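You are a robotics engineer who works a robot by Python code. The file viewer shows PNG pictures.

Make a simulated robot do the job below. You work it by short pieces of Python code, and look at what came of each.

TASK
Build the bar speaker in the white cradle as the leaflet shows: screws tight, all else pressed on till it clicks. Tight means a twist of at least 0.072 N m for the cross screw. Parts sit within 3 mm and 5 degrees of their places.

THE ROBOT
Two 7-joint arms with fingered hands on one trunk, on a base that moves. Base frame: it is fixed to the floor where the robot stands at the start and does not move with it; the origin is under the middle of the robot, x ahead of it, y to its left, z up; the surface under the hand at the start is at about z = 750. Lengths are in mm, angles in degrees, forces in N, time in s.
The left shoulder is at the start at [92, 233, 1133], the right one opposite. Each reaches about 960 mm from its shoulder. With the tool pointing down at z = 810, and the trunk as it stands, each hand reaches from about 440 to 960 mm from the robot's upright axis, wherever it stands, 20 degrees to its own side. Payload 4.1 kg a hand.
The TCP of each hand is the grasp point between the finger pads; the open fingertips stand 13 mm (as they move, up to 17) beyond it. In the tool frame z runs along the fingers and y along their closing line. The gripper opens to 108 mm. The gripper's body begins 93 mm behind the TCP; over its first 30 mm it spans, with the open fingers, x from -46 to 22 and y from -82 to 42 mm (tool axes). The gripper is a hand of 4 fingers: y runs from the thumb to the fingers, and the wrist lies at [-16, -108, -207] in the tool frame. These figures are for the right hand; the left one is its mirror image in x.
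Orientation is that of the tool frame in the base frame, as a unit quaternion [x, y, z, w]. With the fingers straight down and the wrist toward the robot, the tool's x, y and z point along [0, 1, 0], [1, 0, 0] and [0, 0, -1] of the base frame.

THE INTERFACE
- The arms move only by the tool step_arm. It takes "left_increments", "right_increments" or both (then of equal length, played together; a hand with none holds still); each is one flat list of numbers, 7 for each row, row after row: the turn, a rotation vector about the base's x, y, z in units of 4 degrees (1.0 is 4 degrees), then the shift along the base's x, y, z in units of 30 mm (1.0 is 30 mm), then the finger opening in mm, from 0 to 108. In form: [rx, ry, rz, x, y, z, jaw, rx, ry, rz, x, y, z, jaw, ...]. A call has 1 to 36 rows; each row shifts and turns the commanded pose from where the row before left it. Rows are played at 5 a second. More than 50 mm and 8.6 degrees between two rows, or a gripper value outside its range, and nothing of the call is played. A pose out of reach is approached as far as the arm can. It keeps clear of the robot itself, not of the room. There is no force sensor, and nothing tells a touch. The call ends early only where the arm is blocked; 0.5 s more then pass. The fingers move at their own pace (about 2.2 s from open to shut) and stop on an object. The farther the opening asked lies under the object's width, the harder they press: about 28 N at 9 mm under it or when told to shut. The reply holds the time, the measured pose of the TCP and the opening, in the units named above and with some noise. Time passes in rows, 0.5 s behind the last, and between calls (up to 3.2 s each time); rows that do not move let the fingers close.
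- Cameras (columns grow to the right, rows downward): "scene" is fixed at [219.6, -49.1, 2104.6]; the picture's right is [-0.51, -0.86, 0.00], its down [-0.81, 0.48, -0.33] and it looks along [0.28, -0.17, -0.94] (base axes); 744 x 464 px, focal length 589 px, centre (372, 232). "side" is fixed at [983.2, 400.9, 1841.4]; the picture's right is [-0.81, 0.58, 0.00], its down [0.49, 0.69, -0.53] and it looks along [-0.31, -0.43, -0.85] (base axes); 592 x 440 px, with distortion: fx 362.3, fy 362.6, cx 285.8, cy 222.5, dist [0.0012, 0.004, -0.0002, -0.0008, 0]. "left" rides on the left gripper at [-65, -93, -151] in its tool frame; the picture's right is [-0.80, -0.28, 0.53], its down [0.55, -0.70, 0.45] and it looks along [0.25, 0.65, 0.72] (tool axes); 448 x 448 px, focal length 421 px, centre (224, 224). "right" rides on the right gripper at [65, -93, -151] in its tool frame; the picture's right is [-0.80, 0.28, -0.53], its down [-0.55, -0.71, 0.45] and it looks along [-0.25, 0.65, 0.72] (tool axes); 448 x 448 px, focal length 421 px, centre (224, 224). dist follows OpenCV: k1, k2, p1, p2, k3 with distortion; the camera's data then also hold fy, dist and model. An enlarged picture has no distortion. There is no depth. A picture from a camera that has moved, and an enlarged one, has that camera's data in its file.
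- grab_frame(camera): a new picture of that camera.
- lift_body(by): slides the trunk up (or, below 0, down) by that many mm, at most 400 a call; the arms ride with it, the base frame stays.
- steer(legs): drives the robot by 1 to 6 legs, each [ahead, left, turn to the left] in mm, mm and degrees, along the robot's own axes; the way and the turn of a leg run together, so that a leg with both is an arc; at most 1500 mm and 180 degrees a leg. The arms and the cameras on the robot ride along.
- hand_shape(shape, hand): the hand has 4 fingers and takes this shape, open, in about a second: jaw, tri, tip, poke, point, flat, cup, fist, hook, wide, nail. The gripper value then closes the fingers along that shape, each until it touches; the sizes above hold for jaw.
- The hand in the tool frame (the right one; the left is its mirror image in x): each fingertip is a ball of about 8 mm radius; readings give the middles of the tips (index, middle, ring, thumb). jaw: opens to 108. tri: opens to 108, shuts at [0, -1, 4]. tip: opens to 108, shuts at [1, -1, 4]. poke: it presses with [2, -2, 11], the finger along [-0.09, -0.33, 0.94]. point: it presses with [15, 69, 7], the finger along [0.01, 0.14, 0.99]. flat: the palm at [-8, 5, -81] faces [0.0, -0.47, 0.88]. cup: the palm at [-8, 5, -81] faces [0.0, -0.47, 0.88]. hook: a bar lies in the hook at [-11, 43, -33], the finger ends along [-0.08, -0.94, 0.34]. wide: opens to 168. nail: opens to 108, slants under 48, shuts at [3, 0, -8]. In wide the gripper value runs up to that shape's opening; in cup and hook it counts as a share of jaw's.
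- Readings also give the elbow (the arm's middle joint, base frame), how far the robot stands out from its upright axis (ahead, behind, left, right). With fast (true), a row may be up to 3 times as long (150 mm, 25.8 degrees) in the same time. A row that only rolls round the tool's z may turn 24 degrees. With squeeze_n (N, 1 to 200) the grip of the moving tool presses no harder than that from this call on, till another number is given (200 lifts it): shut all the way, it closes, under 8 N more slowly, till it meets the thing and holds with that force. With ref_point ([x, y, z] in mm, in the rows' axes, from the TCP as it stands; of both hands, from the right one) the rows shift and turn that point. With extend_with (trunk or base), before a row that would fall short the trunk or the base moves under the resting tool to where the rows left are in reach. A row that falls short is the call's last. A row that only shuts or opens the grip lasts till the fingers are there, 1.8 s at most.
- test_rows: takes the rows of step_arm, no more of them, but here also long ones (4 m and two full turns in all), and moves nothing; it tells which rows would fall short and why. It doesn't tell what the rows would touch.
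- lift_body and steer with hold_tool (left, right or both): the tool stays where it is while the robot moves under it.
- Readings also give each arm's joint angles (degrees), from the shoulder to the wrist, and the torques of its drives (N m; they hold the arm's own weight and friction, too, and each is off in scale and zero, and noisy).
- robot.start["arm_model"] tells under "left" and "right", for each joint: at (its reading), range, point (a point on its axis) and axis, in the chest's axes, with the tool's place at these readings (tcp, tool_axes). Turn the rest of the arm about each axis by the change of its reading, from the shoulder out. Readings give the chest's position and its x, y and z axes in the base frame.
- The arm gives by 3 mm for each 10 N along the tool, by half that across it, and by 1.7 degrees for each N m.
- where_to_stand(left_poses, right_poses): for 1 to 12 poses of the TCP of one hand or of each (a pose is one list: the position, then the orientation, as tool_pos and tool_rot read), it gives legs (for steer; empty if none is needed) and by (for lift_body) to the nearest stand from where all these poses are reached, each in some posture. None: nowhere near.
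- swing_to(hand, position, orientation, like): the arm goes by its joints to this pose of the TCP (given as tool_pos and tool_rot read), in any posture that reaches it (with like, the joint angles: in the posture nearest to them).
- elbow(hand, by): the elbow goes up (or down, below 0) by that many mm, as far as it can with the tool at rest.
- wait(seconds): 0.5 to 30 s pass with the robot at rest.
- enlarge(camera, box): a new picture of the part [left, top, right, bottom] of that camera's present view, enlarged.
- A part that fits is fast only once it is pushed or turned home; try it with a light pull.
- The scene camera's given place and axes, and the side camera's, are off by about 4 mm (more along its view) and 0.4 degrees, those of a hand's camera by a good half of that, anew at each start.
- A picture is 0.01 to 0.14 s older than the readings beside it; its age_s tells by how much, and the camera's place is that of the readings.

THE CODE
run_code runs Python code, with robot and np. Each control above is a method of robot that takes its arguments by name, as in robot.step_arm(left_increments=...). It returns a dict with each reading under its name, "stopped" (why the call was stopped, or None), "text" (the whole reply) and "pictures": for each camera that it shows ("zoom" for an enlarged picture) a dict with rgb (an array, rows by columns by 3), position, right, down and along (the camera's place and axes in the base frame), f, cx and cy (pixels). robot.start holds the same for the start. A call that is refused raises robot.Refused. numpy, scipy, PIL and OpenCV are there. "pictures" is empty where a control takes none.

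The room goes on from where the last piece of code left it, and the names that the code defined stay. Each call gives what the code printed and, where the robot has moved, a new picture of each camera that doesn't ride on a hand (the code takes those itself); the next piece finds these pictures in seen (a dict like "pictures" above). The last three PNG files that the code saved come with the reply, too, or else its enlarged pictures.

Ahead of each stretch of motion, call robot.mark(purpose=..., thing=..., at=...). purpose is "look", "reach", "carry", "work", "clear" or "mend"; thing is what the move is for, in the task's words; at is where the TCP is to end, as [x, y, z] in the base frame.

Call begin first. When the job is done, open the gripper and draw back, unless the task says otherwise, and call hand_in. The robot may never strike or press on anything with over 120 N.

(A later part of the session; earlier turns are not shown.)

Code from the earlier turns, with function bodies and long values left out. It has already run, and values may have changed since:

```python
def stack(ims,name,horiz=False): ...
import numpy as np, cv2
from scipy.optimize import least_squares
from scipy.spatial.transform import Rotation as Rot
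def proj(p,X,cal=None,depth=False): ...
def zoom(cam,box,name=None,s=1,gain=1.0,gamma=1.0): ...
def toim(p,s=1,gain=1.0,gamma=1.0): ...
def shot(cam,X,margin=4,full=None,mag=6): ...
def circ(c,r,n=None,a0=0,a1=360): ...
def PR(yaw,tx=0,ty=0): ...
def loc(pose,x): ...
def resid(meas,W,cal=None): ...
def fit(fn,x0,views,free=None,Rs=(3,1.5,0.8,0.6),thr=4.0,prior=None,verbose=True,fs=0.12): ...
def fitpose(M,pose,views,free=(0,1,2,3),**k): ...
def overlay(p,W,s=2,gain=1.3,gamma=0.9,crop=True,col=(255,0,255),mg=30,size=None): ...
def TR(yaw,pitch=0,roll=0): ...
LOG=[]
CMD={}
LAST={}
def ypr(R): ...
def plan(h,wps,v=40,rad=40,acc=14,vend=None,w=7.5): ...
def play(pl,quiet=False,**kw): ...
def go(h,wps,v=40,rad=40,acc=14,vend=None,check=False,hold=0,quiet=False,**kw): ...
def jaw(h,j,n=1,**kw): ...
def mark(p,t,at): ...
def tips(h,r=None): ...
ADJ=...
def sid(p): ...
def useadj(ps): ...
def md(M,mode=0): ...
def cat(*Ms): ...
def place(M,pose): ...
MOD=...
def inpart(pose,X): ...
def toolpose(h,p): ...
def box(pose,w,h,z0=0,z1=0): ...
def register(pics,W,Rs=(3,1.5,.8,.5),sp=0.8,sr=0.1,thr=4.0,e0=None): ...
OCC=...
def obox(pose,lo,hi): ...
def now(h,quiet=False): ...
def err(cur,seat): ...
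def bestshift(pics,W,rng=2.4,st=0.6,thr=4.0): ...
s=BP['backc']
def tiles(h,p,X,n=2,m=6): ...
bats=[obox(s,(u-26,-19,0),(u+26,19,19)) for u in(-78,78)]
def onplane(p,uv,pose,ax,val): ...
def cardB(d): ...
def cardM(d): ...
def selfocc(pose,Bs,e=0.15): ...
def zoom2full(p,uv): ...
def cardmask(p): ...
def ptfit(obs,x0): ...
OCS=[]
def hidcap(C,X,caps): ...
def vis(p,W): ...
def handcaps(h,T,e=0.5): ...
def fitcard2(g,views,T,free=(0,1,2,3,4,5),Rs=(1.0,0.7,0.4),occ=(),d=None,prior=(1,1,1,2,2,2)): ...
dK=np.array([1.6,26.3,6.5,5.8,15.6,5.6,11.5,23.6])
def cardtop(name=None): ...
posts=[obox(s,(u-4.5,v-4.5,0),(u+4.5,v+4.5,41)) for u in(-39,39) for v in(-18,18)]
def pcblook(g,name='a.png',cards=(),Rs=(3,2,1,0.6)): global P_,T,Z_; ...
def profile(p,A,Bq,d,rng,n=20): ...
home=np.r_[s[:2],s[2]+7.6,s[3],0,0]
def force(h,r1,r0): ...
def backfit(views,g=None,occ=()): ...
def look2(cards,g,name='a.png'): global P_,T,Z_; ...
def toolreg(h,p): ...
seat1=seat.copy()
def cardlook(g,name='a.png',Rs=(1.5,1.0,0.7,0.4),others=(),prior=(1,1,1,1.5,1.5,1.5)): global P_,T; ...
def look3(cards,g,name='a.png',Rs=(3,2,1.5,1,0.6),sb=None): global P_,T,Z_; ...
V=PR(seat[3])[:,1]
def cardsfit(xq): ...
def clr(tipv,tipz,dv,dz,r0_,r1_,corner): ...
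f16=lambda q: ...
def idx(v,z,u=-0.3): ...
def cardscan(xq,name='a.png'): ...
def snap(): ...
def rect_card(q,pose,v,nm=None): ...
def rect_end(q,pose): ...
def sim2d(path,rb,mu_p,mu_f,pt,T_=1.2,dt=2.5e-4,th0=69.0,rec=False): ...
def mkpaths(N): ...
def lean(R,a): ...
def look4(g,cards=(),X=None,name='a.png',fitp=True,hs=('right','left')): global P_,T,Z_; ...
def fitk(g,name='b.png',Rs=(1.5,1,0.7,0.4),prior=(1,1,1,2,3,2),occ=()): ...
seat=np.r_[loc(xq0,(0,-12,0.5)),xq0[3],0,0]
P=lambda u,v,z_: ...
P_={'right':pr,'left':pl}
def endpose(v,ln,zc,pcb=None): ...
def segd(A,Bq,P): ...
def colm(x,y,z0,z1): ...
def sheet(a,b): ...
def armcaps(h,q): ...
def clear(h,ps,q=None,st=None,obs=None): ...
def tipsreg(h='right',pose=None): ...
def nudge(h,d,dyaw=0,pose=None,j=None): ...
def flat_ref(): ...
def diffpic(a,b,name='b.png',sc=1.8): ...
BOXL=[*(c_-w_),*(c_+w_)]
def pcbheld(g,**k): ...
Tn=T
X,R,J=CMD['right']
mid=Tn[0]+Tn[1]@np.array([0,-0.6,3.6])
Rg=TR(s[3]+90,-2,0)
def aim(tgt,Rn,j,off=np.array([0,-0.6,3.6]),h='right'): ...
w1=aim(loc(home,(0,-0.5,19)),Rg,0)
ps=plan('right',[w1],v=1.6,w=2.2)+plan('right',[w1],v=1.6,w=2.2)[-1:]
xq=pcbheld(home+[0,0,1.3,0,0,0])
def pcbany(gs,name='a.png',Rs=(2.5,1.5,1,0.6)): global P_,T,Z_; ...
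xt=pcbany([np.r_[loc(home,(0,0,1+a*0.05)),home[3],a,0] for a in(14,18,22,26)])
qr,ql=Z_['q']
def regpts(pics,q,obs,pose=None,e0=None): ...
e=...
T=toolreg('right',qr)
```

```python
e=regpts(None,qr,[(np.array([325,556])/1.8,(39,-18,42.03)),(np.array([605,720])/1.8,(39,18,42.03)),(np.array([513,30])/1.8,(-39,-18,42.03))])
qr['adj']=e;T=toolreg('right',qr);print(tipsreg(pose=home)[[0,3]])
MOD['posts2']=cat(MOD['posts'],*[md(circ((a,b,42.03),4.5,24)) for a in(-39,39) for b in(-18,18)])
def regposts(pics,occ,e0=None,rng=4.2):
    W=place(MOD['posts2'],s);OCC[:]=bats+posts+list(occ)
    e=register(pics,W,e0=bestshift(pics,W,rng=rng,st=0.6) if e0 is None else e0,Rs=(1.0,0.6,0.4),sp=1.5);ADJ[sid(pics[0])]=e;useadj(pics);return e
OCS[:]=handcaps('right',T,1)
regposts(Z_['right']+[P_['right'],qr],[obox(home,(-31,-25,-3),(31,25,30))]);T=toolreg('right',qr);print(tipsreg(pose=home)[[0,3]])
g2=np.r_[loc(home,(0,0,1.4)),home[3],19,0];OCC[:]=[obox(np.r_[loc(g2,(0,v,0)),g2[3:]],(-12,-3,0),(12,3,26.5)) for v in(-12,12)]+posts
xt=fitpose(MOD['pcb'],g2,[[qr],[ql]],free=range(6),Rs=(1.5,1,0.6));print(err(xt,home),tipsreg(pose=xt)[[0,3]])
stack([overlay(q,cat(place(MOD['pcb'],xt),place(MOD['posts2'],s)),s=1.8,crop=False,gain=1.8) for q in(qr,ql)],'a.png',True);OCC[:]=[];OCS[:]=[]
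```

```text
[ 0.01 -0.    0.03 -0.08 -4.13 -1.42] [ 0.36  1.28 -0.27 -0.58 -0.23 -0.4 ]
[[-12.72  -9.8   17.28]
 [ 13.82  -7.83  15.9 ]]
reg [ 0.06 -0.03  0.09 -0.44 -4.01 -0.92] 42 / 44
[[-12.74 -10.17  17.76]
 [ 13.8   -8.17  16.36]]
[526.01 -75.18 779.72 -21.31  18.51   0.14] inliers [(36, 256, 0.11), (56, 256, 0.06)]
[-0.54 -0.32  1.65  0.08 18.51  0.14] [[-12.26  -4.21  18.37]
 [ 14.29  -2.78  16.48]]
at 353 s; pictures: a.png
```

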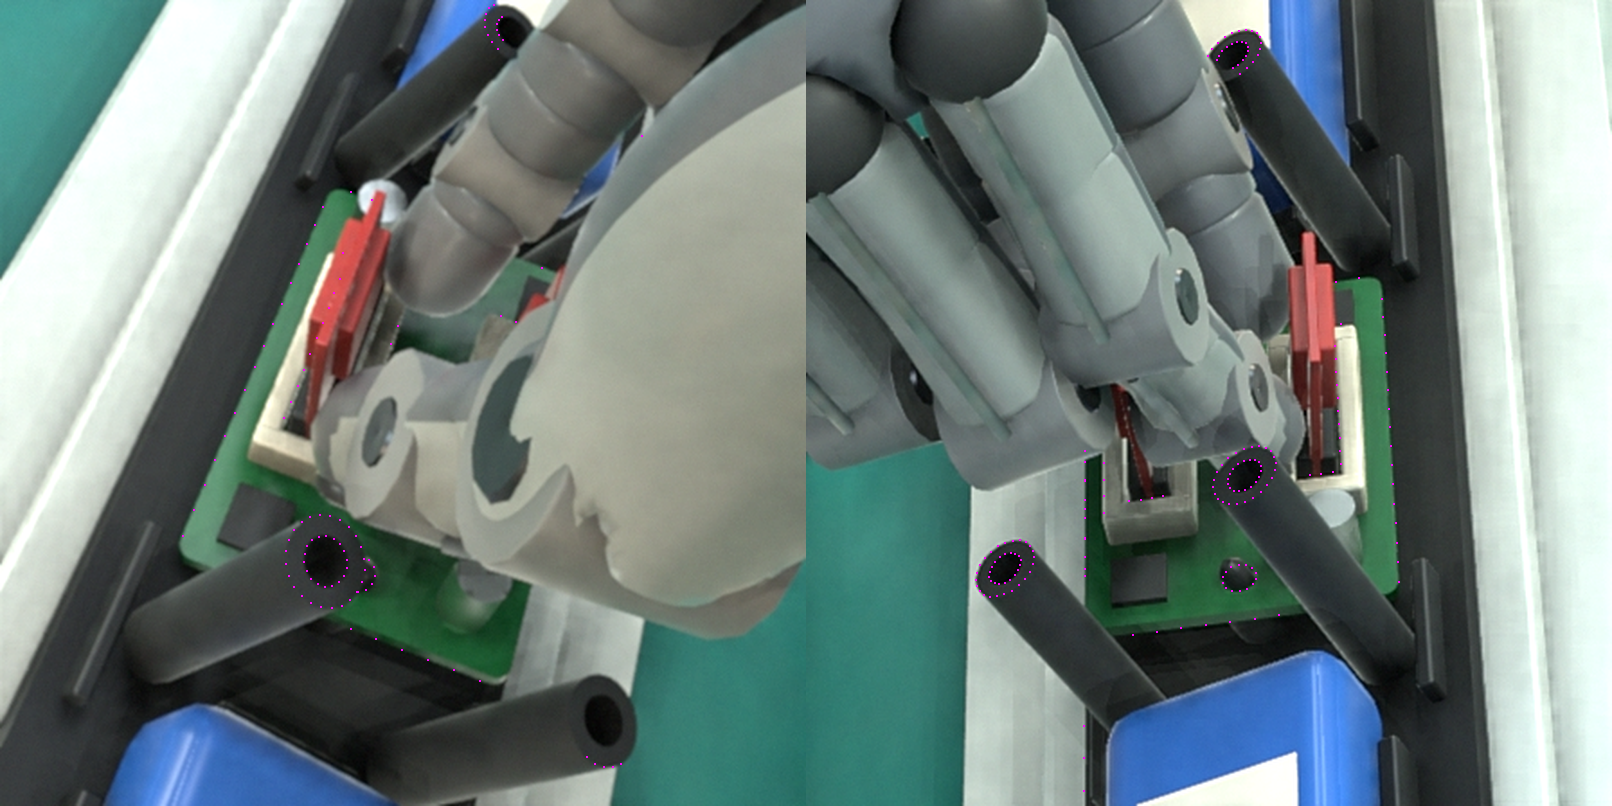

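```python
src=open('mot.py').read();i0=src.index('def plan');i1=src.index('def torows')
exec(src[i0:i1].replace('*40/w)','*min(40/w,v/0.8))'))
w1=nudge('right',(-0.5,9.0,0.5),-3)
go('right',[w1],v=1.3,squeeze_n=3)
def pcbany(gs,name='a.png',Rs=(2,1.5,1,0.6)):
    global P_,T,Z_
    pr=now('right',True);pl=now('left',True);P_={'right':pr,'left':pl};T=toolpose('right',pr)
    zr=tiles('right',pr,box(s,260,90,-10,42),3);zl=tiles('left',pl,box(s,260,90,-10,60),2);Z_={'right':zr,'left':zl}
    qr=shot('right',box(home,80,64,-8,30),full=pr);ql=shot('left',box(home,80,64,-8,30),full=pl);Z_['q']=(qr,ql)
    OCS[:]=handcaps('right',T,1)
    for pics in(zr+[pr,qr],zl+[pl,ql]):regposts(pics,[obox(home,(-31,-25,-3),(31,25,10)),obox(home,(-12,-15,0),(12,15,28))])
    T=toolreg('right',qr);o=[]
    for g2 in gs:
        OCC[:]=[obox(np.r_[loc(g2,(0,v,0)),g2[3:]],(-12,-3,0),(12,3,26.5)) for v in(-12,12)]+posts
        x,ms=fit(lambda x,i:place(MOD['pcb'],x),g2,[[qr],[ql]],range(6),Rs=Rs,verbose=False);n=sum((np.abs(resid(m,place(MOD['pcb'],x)))<0.25).sum() for m in ms);o.append((n,x));print(n,err(x,home))
    x=max(o,key=lambda a:a[0])[1]
    stack([overlay(q,cat(place(MOD['pcb'],x),place(MOD['posts2'],s)),s=1.8,crop=False,gain=1.8) for q in(qr,ql)],name,True);OCC[:]=[];OCS[:]=[]
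    print('tips in home',tipsreg(pose=home)[[0,3]].round(1).tolist(),'in pcb',tipsreg(pose=x)[[0,3]].round(1).tolist())
    return x
xt=pcbany([np.r_[loc(home,(0,0,1.3)),home[3],a,0] for a in(0,5,10)])
```

```text
right t 354.7 pos [526.7 -73.  799.6] ypr [66.55 -2.51  0.87] err [ 1.08 -0.21  0.76] w 12.4
   tips [[0.9, 12.9, 3.7], [-10.3, -3.7, -51.4], [-26.8, -7.2, -60.0], [0.2, -14.0, 2.7]] q [65.9, 14.1, -76.4, 83.8, 64.4, -44.4, 4.3] chest 1193.7
reg [ 0.   -0.02  0.06  0.53 -2.74  1.17] 83 / 84
reg [ 0.04 -0.12 -0.07 -0.26 -0.83 -1.2 ] 120 / 125
98 [-0.08 -0.36  1.32 -0.5   0.73 -0.45]
98 [-0.08 -0.36  1.32 -0.5   0.73 -0.45]
75 [-0.12 -0.33  1.32 -0.52  0.35 -0.39]
tips in home [[-13.9, -1.3, 18.3], [13.0, -1.6, 18.1]] in pcb [[-13.7, -0.9, 17.1], [13.2, -0.9, 16.7]]
at 355 s; pictures: scene, side, a.png
```

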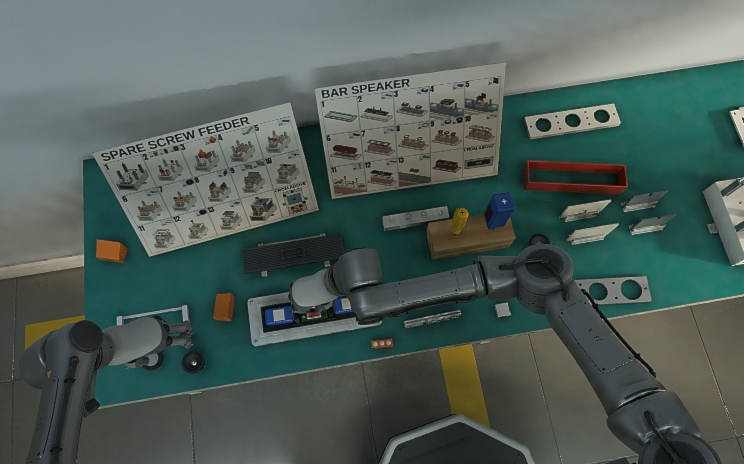

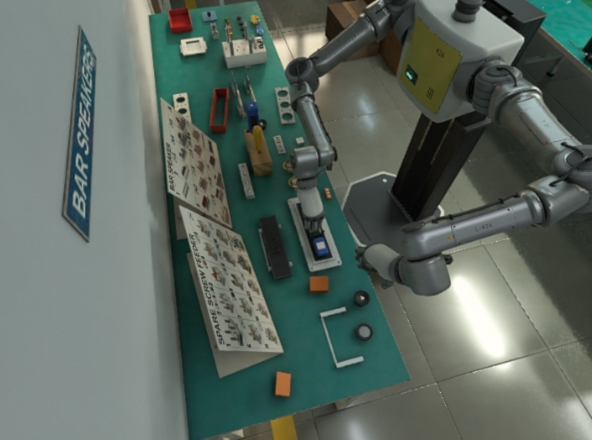

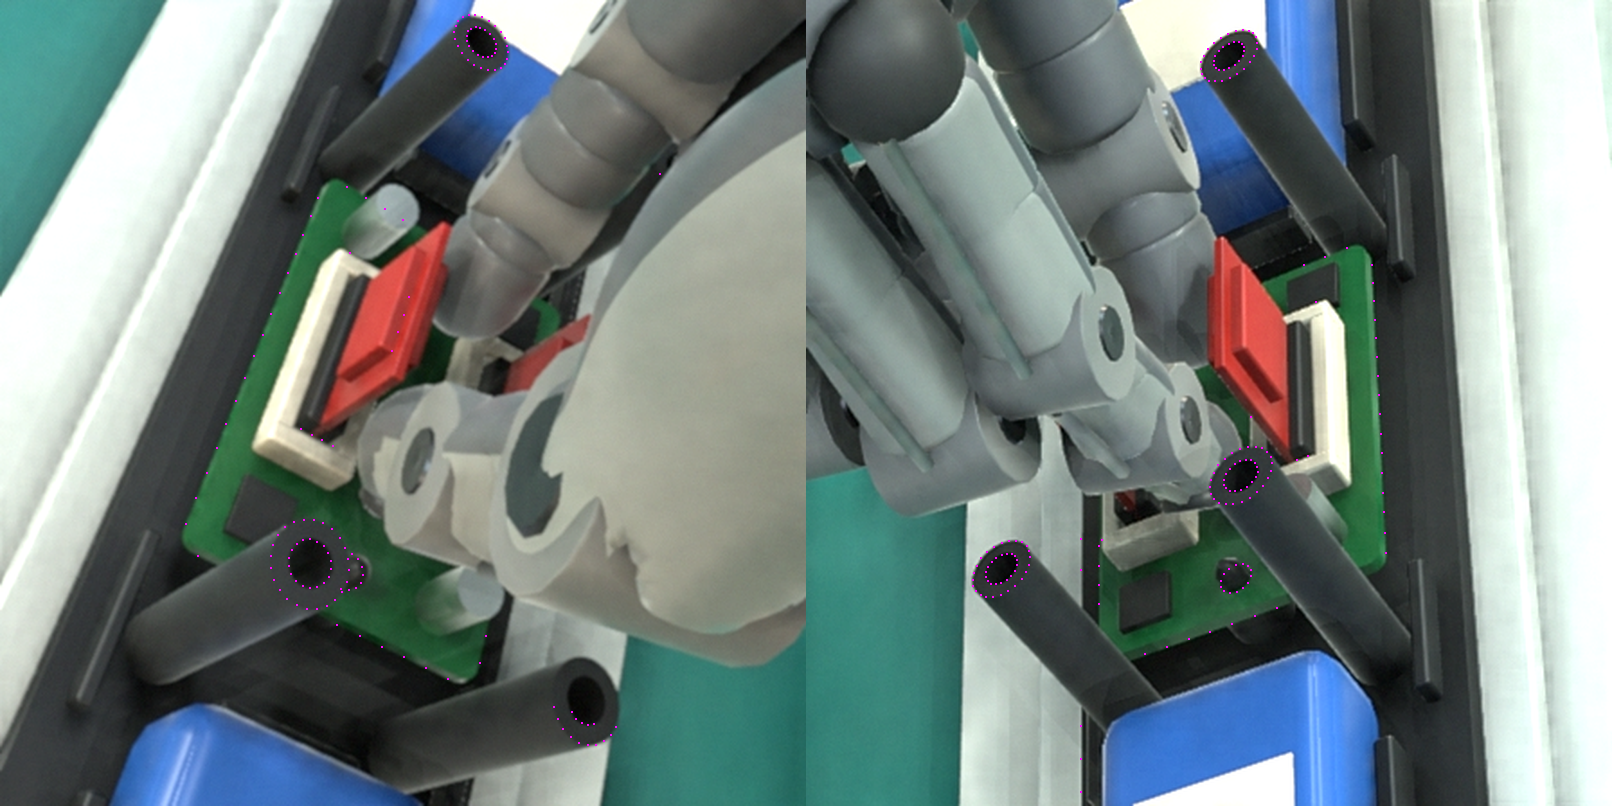

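```python
r0=LOG[-1];Xg=CMD['right'][0].copy()
mark('work','green PCB',Xg+0.8*V+[0,0,-12])
go('right',[nudge('right',(0.2,0.9,-3)),nudge('right',(0.2,0.9,-9))],v=2,rad=1,squeeze_n=200)
print(force('right',LAST,r0))
xt=pcbany([np.r_[loc(home,(0,0,0.6)),home[3],0,0]])
```

```text
right t 356.1 pos [526.6 -73.2 793. ] ypr [66.55 -2.51  0.87] err [0.21 0.1  3.16] w 9.5
   tips [[0.9, 12.9, 3.7], [-10.3, -3.7, -51.4], [-26.8, -7.2, -60.0], [0.2, -14.0, 2.7]] q [65.5, 13.7, -76.6, 82.7, 64.6, -43.9, 3.4] chest 1192.3
[-1.43  1.17 -4.49]
reg [ 0.04 -0.02  0.06  0.34 -2.56 -0.22] 73 / 77
reg [ 0.05 -0.07 -0.08 -0.27 -1.03 -1.17] 113 / 116
94 [ 0.17 -0.04  0.18  0.26  0.96  0.02]
tips in home [[-13.7, -0.2, 11.2], [13.3, -0.5, 11.1]] in pcb [[-13.8, 0.0, 11.0], [13.1, -0.3, 10.9]]
at 356 s; pictures: scene, side, a.png
```

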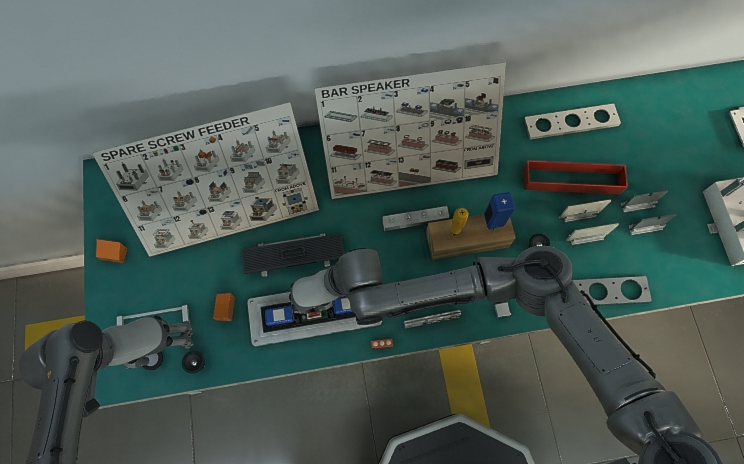

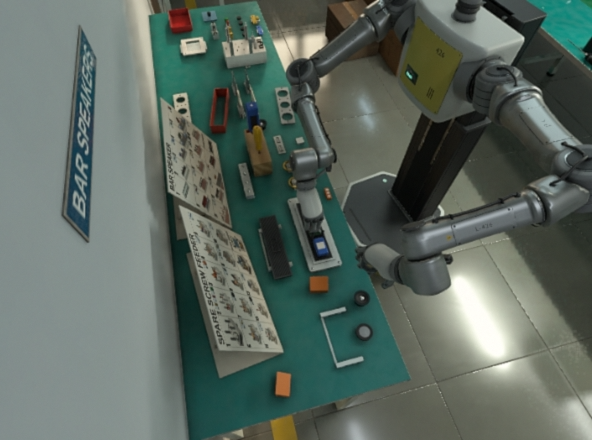

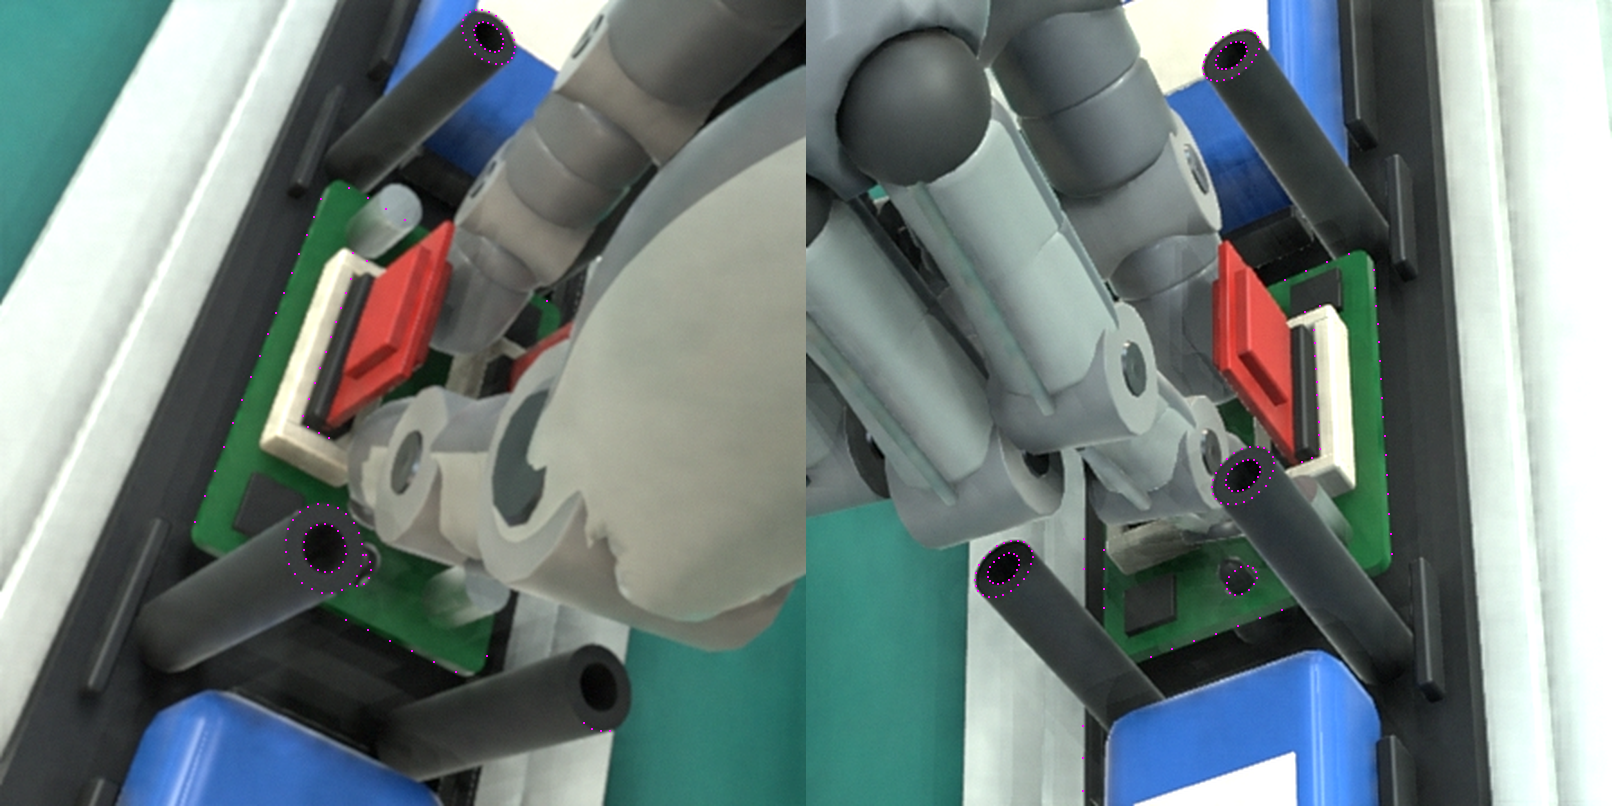

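```python
za=zoom('left',BOXL)
go('right',[nudge('right',(0,0,-3.5))],v=1.2,hold=1)
print(force('right',LAST,r0))
xt=pcbany([np.r_[loc(home,(0,0,0)),home[3],0,0]]);zb=zoom('left',BOXL);diffpic(za,zb)
```

```text
right t 357.0 pos [527.  -73.7 791.2] ypr [66.45 -2.33  0.6 ] err [ 0.61 -0.4   4.86] w 12.0
   tips [[1.6, 11.9, 3.3], [-10.3, -3.7, -51.4], [-26.8, -7.2, -60.0], [0.2, -14.0, 2.7]] q [65.5, 13.6, -76.6, 82.5, 64.5, -43.9, 3.3] chest 1192.3
[ -3.5    0.64 -11.26]
reg [ 0.03 -0.01  0.03  0.17 -1.97  1.29] 66 / 68
reg [ 0.05 -0.07 -0.07 -0.27 -1.02 -1.21] 113 / 118
86 [ 0.03 -0.12  0.3   0.12  0.59 -0.25]
tips in home [[-12.4, -1.0, 11.0], [13.6, -0.5, 10.5]] in pcb [[-12.4, -0.7, 10.7], [13.6, -0.3, 10.2]]
at 357 s; pictures: scene, side, a.png, b.png
```

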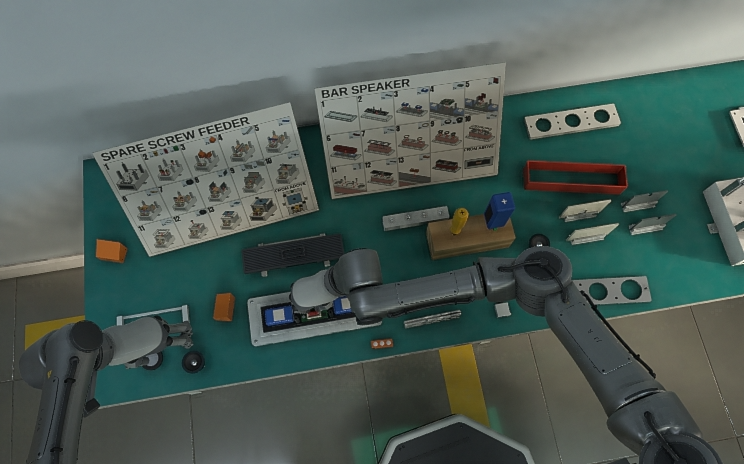

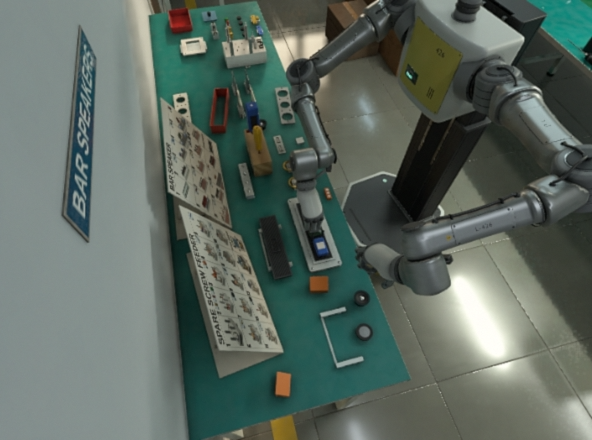

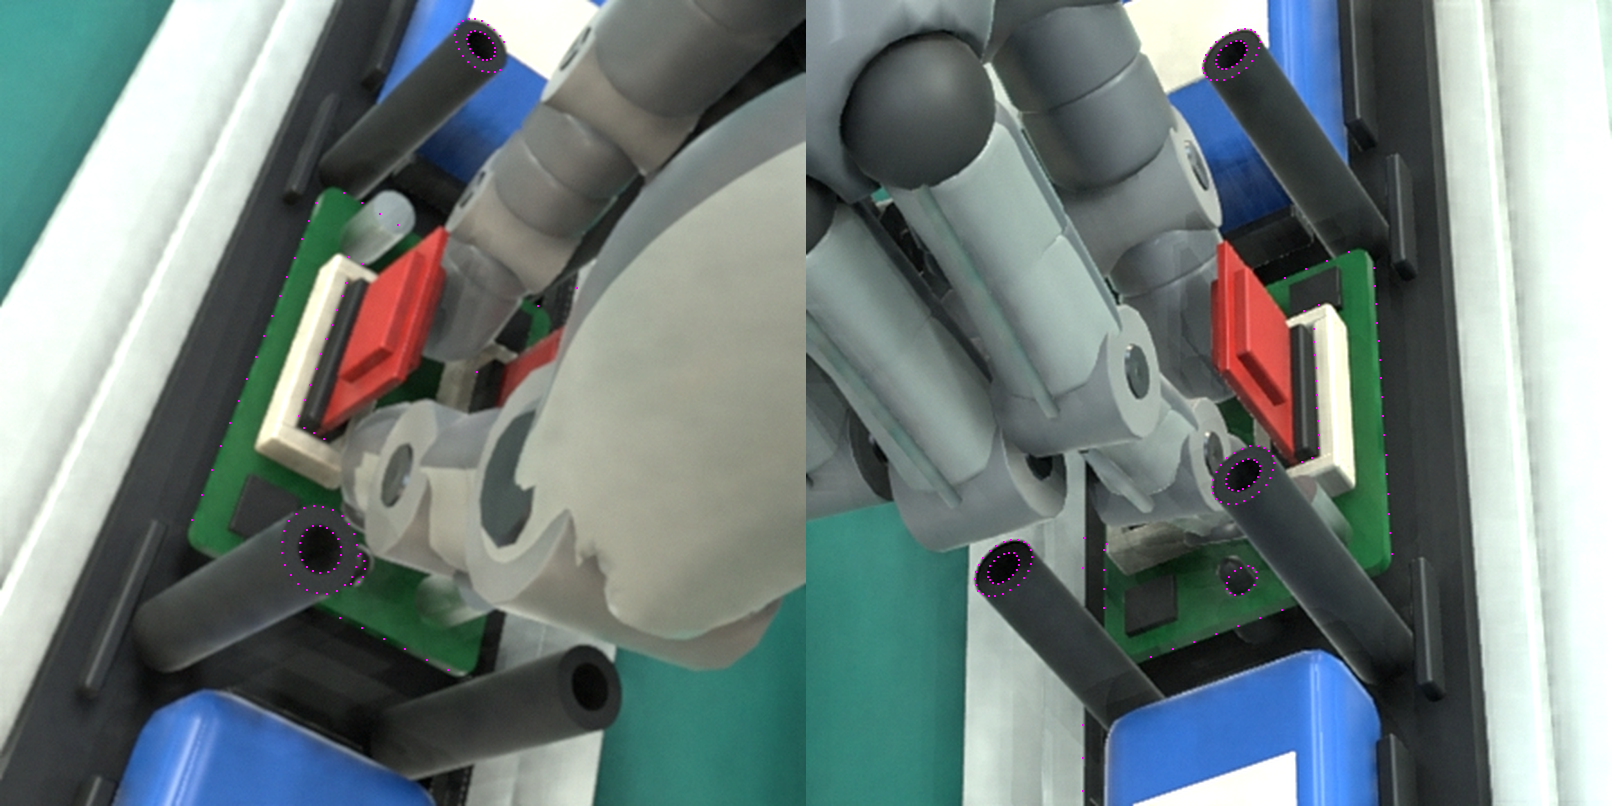

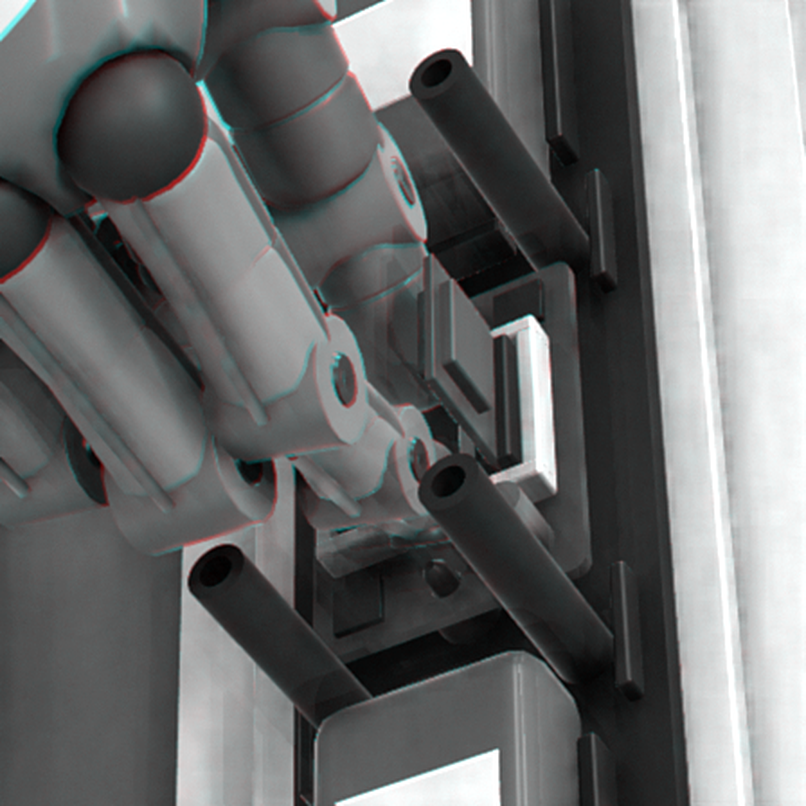

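```python
xq_ok=np.r_[home[:2],home[2]+0.1,home[3],0,0]
Xc,Rc,_=CMD['right']
# unloaded offset between command and registered pose, from before the press
c_un=Xg+PR(s[3])@np.array([0.2,0.9,0]);tip_un=np.array([-0.25,-0.5,18.2])
def cmdfor(tip,ln,j,dyaw=0):
    R=lean(Rot.from_euler('z',dyaw,degrees=True).as_matrix()@Rc,ln);off=np.array([0.3,-0.6,3.3])
    return c_un+Rc@off+PR(s[3])@(np.array(tip)-tip_un)-R@off,R,j
wps=[cmdfor((-0.25,-0.5,17),0,11),cmdfor((0,-0.5,22),0,28),cmdfor((0,-11.8,22),27,28)]
mark('reach','red card',wps[-1][0])
ps=plan('right',wps,v=5,rad=2,w=40/ (5/3.0));print(len(ps))
```

```text
13
at 357 s; pictures: none, as the robot has not moved
```

```python
wps=[cmdfor((-0.25,-0.5,17),0,11),cmdfor((0,-0.5,22.5),0,29.5),cmdfor((0,-11.5,22.5),27,29.5)]
ps=plan('right',wps,v=4,rad=1,w=30);print(len(ps))
play({'right':ps})
xt=pcbany([np.r_[loc(home,(0,0,0)),home[3],0,0]])
```

```text
14
right t 360.2 pos [519.4 -69.7 802.5] ypr [65.4  -0.86 27.55] err [ 1.98  0.36 -0.13] w 27.6
   tips [[0.1, 21.9, 4.3], [-10.3, -3.7, -51.4], [-26.8, -7.2, -60.0], [-1.7, -22.9, 3.0]] q [66.9, 7.2, -64.0, 60.5, 100.4, -58.2, -18.3] chest 1192.1
reg [ 0.01 -0.11 -0.01  0.26 -2.69 -1.09] 83 / 86
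reg [ 0.08 -0.09 -0.07 -0.26 -1.17 -1.18] 139 / 143
84 [-0.14 -0.05  0.36  0.31  0.7  -0.16]
tips in home [[-23.2, -9.6, 21.2], [21.7, -9.8, 20.8]] in pcb [[-23.0, -9.1, 21.0], [21.8, -9.6, 20.5]]
at 360 s; pictures: scene, side, a.png
```

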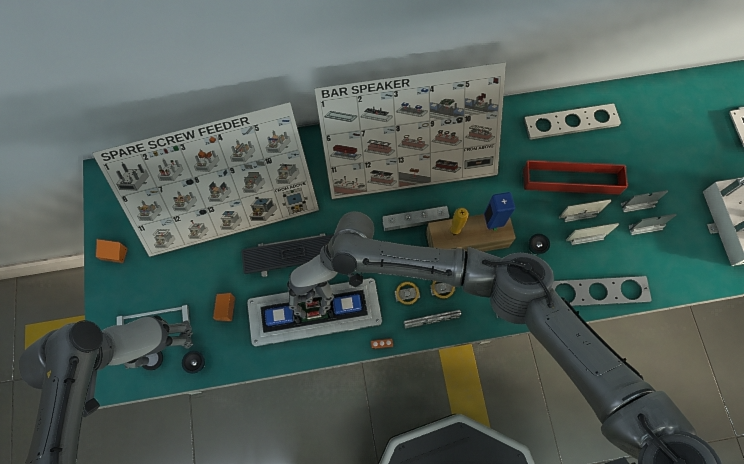

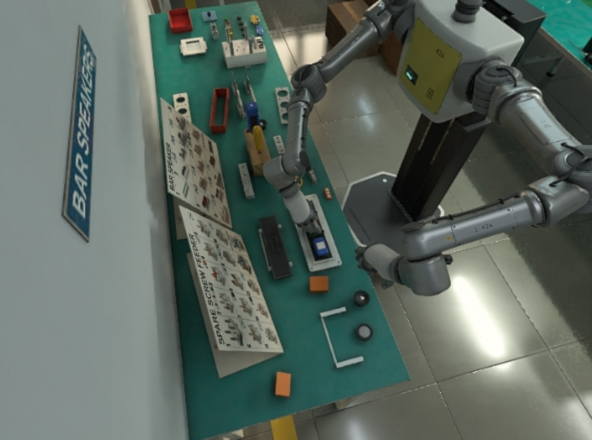

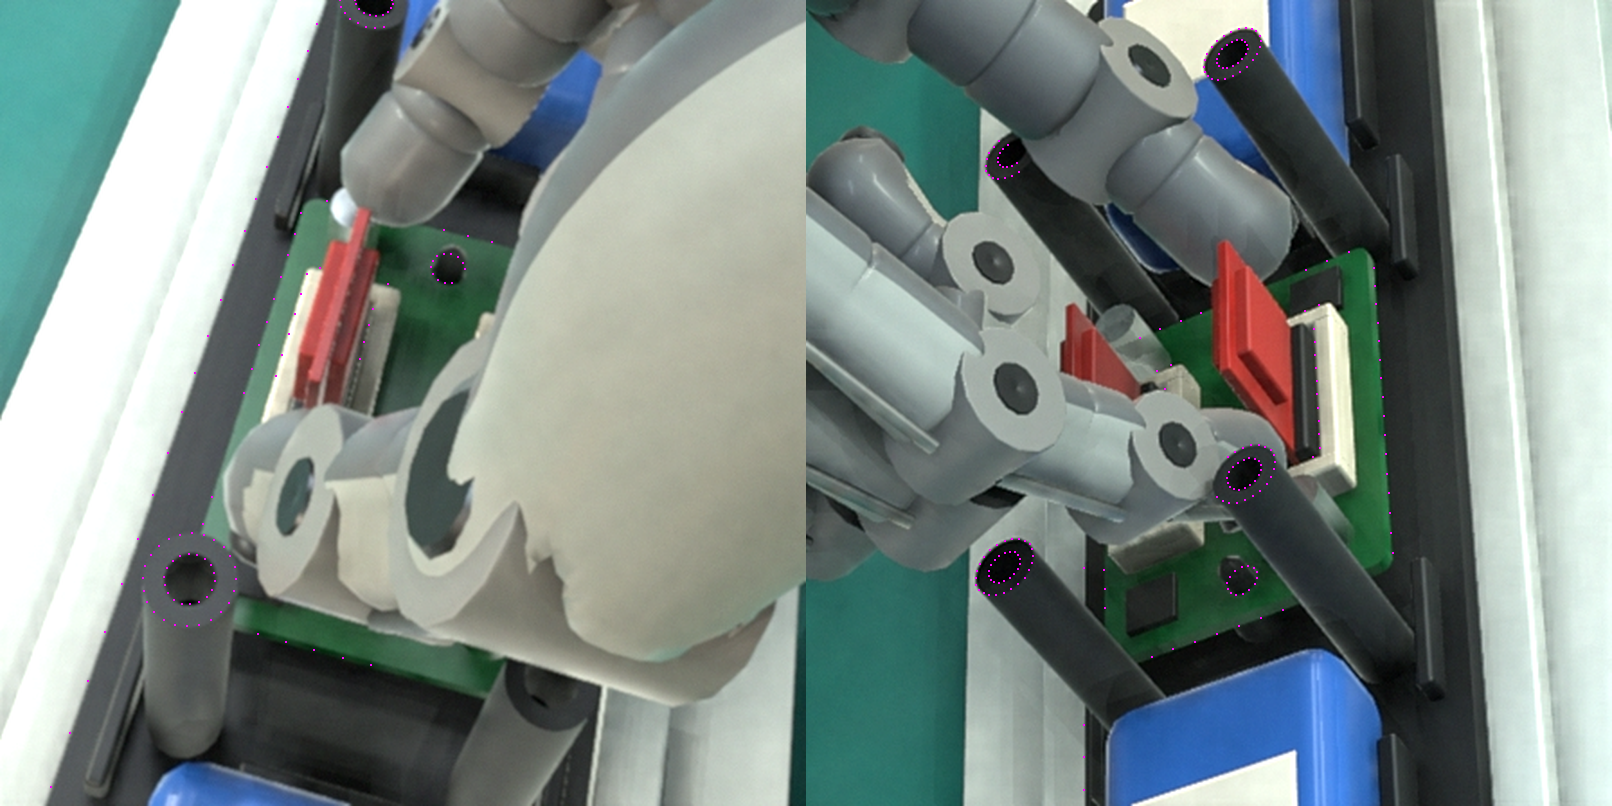

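```python
go('right',[nudge('right',(0.7,-2.6,1.0),0.5)],v=1.5)
xt=pcbany([np.r_[loc(home,(0,0,0.2)),home[3],0,0]])
```

```text
right t 361.0 pos [514.9 -70.5 802.9] ypr [66.03 -0.76 27.61] err [ 0.15 -0.74 -0.73] w 27.6
   tips [[0.1, 21.9, 4.3], [-10.3, -3.7, -51.4], [-26.8, -7.2, -60.0], [-1.7, -22.9, 3.0]] q [66.9, 7.5, -64.0, 61.4, 100.4, -58.4, -18.0] chest 1192.1
reg [ 0.04 -0.06  0.1  -1.01 -2.32 -0.38] 66 / 68
reg [ 0.1  -0.07 -0.07 -0.26 -1.22 -1.1 ] 138 / 142
84 [-0.09 -0.02  0.3   0.29  0.78 -0.11]
tips in home [[-21.8, -12.8, 22.9], [23.1, -12.6, 22.5]] in pcb [[-21.7, -12.3, 22.8], [23.2, -12.4, 22.3]]
at 361 s; pictures: scene, side, a.png
```

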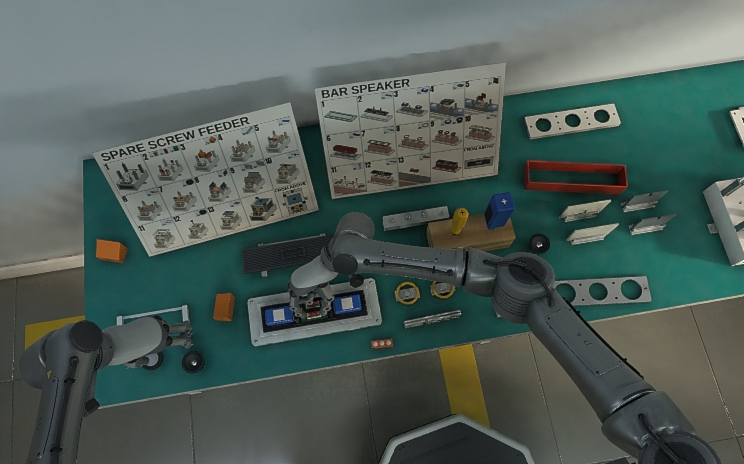

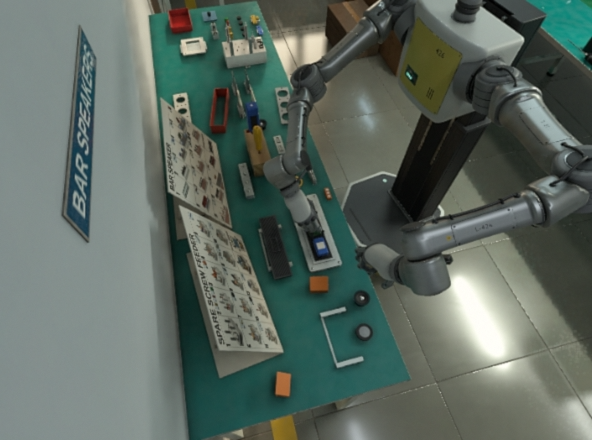

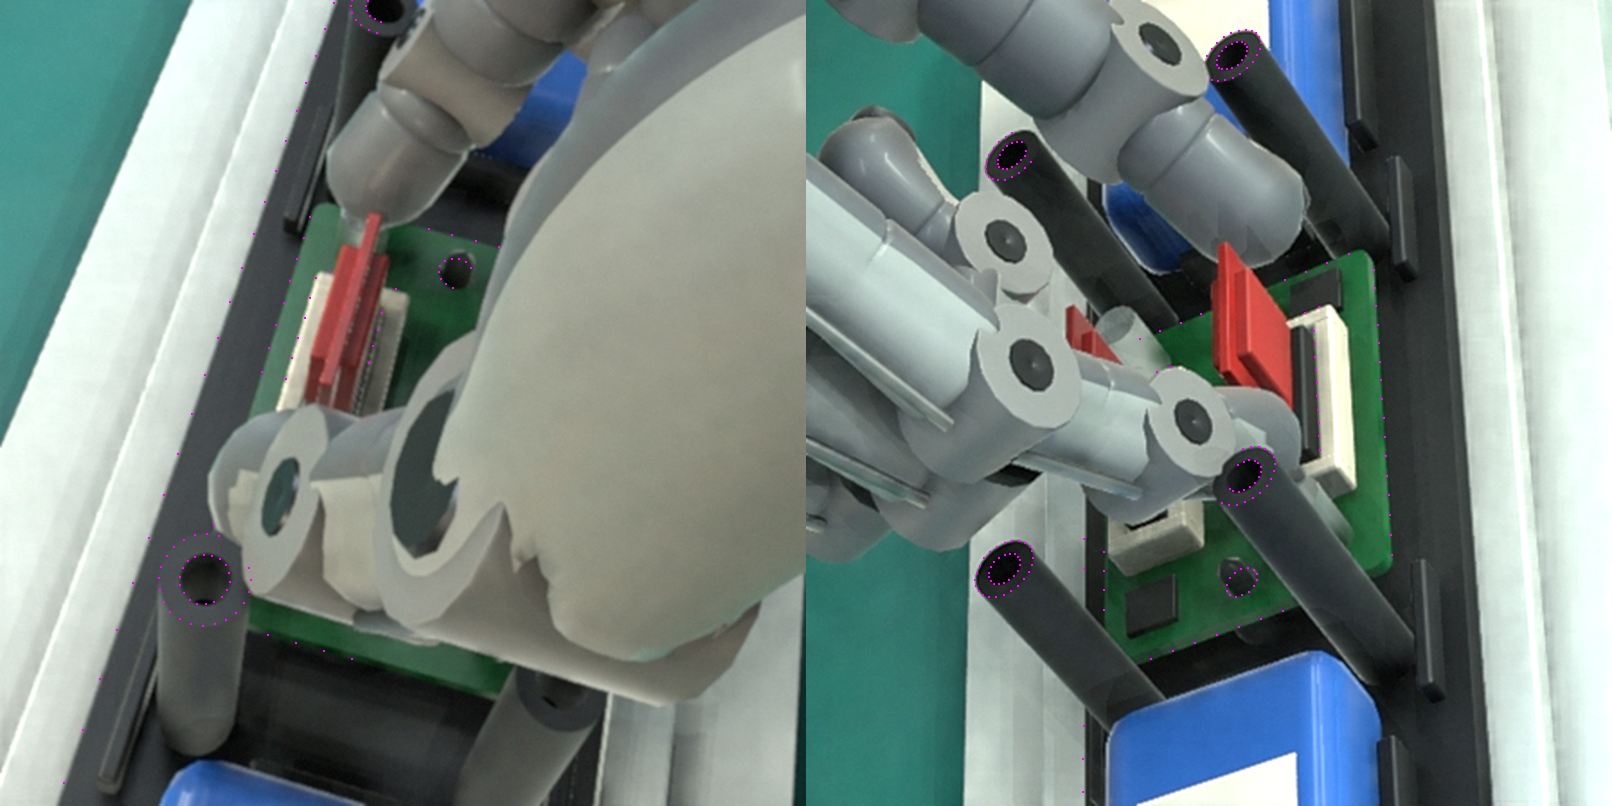

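```python
za=zoom('left',BOXL)
mark('work','green PCB',CMD['right'][0]+[0,0,3])
jaw('right',0,2,squeeze_n=2)
zb=zoom('left',BOXL);diffpic(za,zb,'c.png')
r0=LOG[-1];Xp=CMD['right'][0].copy()
go('right',[(Xp+[0,0,3],None,None)],v=1.5,squeeze_n=2)
print(force('right',LAST,r0))
zc=zoom('left',BOXL)
stack([toim(zb,1.6,1.8),toim(zc,1.6,1.8)],'a.png',True);diffpic(zb,zc)
```

```text
right t 362.0 pos [514.9 -70.7 802.8] ypr [66.03 -0.76 27.61] err [ 0.15 -0.94 -0.83] w 21.0
   tips [[-0.7, 19.9, 3.4], [-8.8, -3.2, -54.2], [-26.2, -6.8, -63.1], [-1.5, -17.7, 2.0]] q [66.9, 7.5, -64.0, 61.4, 100.4, -58.5, -18.0] chest 1192.1
right t 362.9 pos [515.9 -70.1 806.3] ypr [66.03 -0.76 27.61] err [ 1.15 -0.34 -0.33] w 21.0
   tips [[-0.7, 19.9, 3.4], [-8.8, -3.2, -54.2], [-26.2, -6.8, -63.1], [-1.5, -17.7, 2.0]] q [67.0, 7.7, -64.0, 61.9, 100.4, -58.5, -17.7] chest 1192.1
[-0.56  0.1  -0.93]
at 363 s; pictures: scene, side, c.png, a.png, b.png
```

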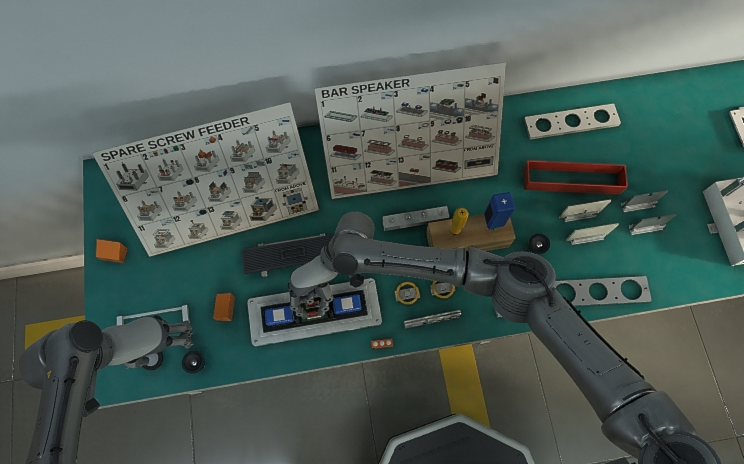

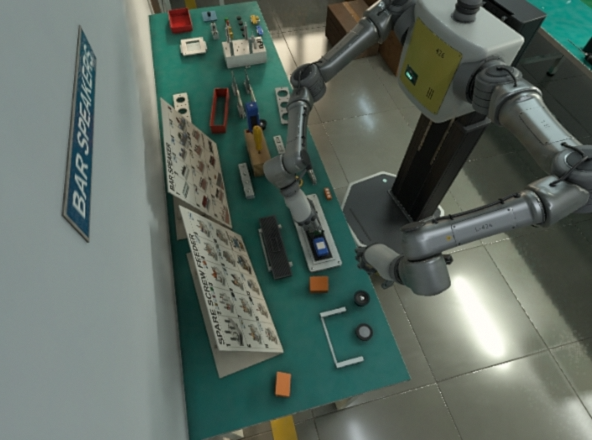

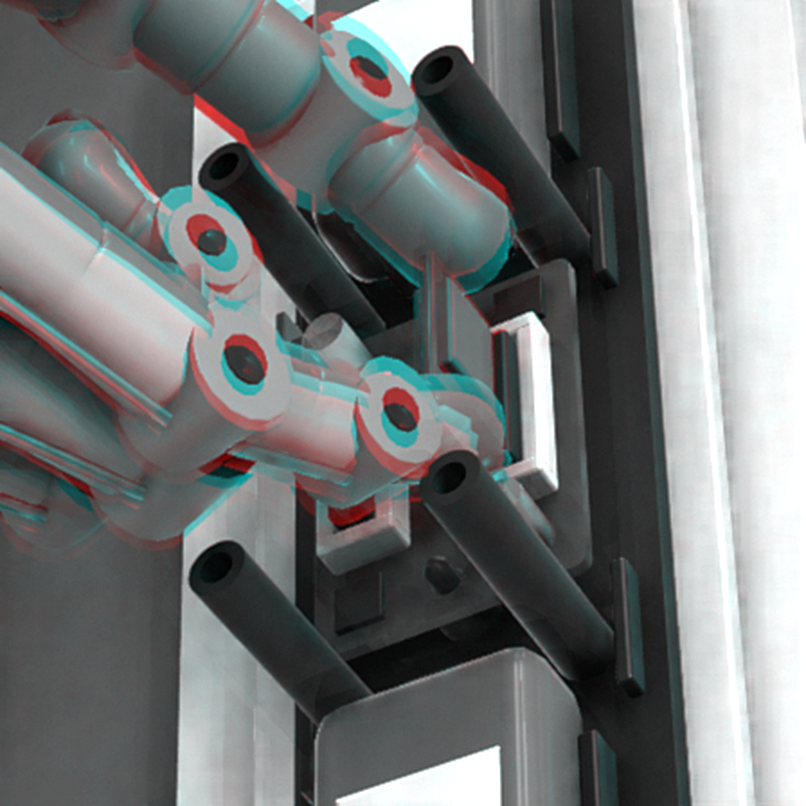

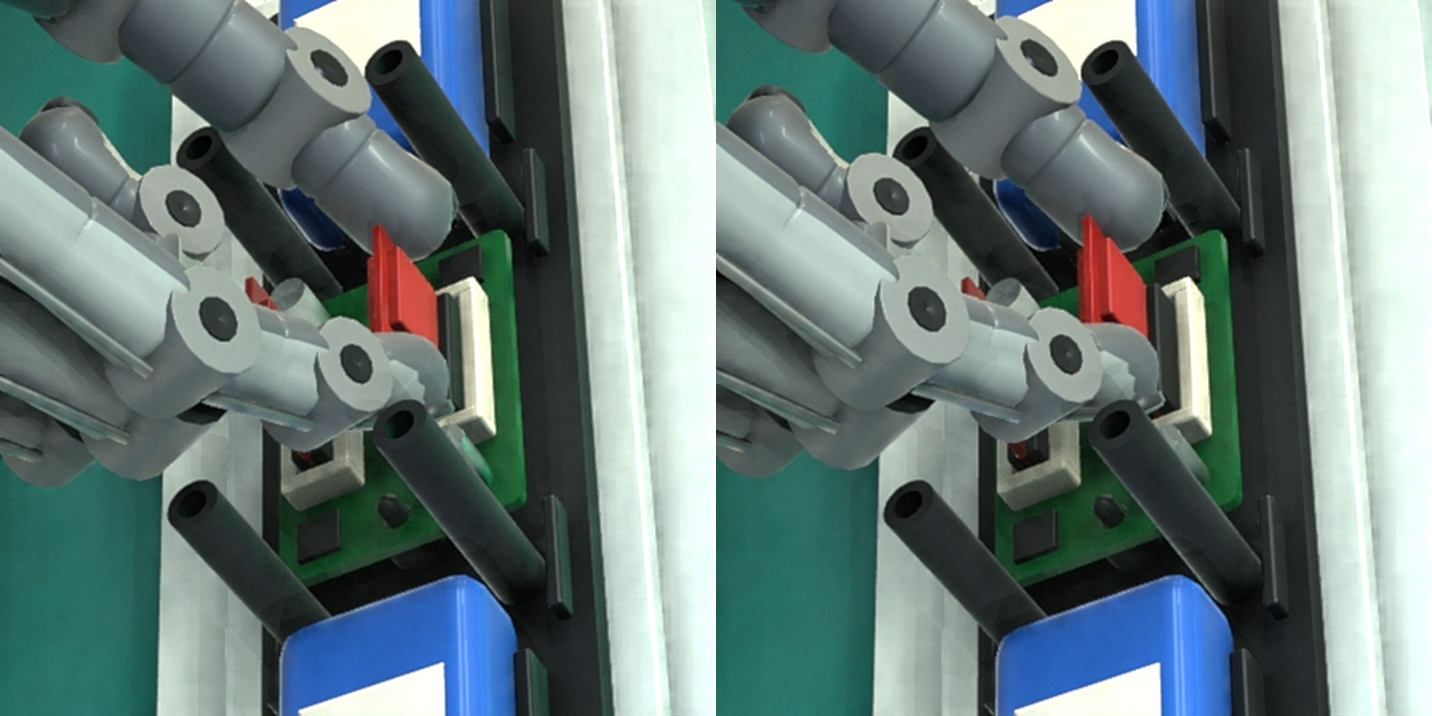

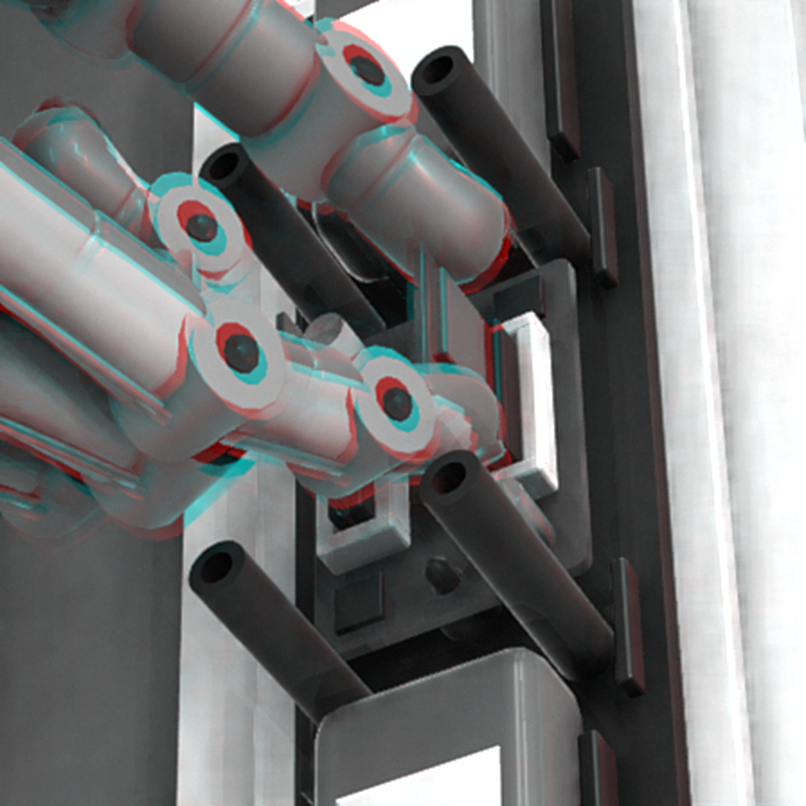

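```python
print(seat,seat1,err(seat,home))
xt=pcbany([np.r_[loc(home,(0,0,0.2)),home[3],0,0]])
def cardfit(v,dzs=(4,),name='b.png',other=True):
    X=box(np.r_[loc(xt,(0,v,0)),xt[3:]],32,20,0,32)
    qr=shot('right',X,full=P_['right']);ql=shot('left',X,full=P_['left']);useadj([qr,ql]);o=[]
    socks=[obox(xt,(-15.4,a-6.1,0),(15.4,a+6.1,5.8)) for a in(-12,12)]+[obox(xt,(-12,-v-3,0),(12,-v+3,28))]+posts
    for dz in dzs:
        g=np.r_[loc(xt,(0,v,dz)),xt[3],0,0];x=g
        for R in((1.2,0.8),(0.6,0.4)):
            OCC[:]=selfocc(x,cardB(dK))+socks;OCS[:]=handcaps('right',T,0.3)
            x,ms=fit(lambda x,i:place(MOD['card'],x),x,[[qr],[ql]],range(6),Rs=R,prior=(1,1,2,2,3,2),verbose=False)
        n=[int((np.abs(resid(m,place(MOD['card'],x)))<0.2).sum()) for m in ms];o.append((sum(n),x));print(n,err(x,np.r_[loc(xt,(0,v,0)),home[3],0,0]))
    x=max(o,key=lambda a:a[0])[1];OCC[:]=selfocc(x,cardB(dK))+socks
    stack([overlay(q,place(MOD['card'],x),s=1.8,crop=False,gain=2) for q in(qr,ql)],name,True);OCC[:]=[];OCS[:]=[]
    print('tips in card',tipsreg(pose=x)[[0,3]].round(1).tolist());return x
xc=cardfit(-12,(3,4,5))
```

```text
[514.8  -71.02 779.86 -21.26   0.     0.  ] [537.22 -79.62 778.07 -21.39   0.     0.  ] [ -0.33 -12.28   1.8    0.13   0.     0.  ]
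reg [ 0.02 -0.08  0.09  0.9  -2.52  0.95] 71 / 71
reg [ 0.08 -0.06 -0.06 -0.33 -1.14 -1.11] 134 / 141
70 [-0.01  0.    0.22  0.36  0.67 -0.13]
tips in home [[-19.4, -11.9, 25.9], [18.2, -12.2, 26.3]] in pcb [[-19.4, -11.5, 25.9], [18.2, -12.1, 26.2]]
[67, 80] [-0.65 -0.28  4.78 -0.42 -1.07 -0.55]
[67, 76] [-0.64 -0.3   4.78 -0.47 -1.16 -0.57]
[66, 77] [-0.72 -0.29  4.77 -0.4  -1.13 -0.39]
tips in card [[-18.6, -0.2, 21.2], [19.0, -0.2, 21.3]]
at 363 s; pictures: a.png, b.png
```

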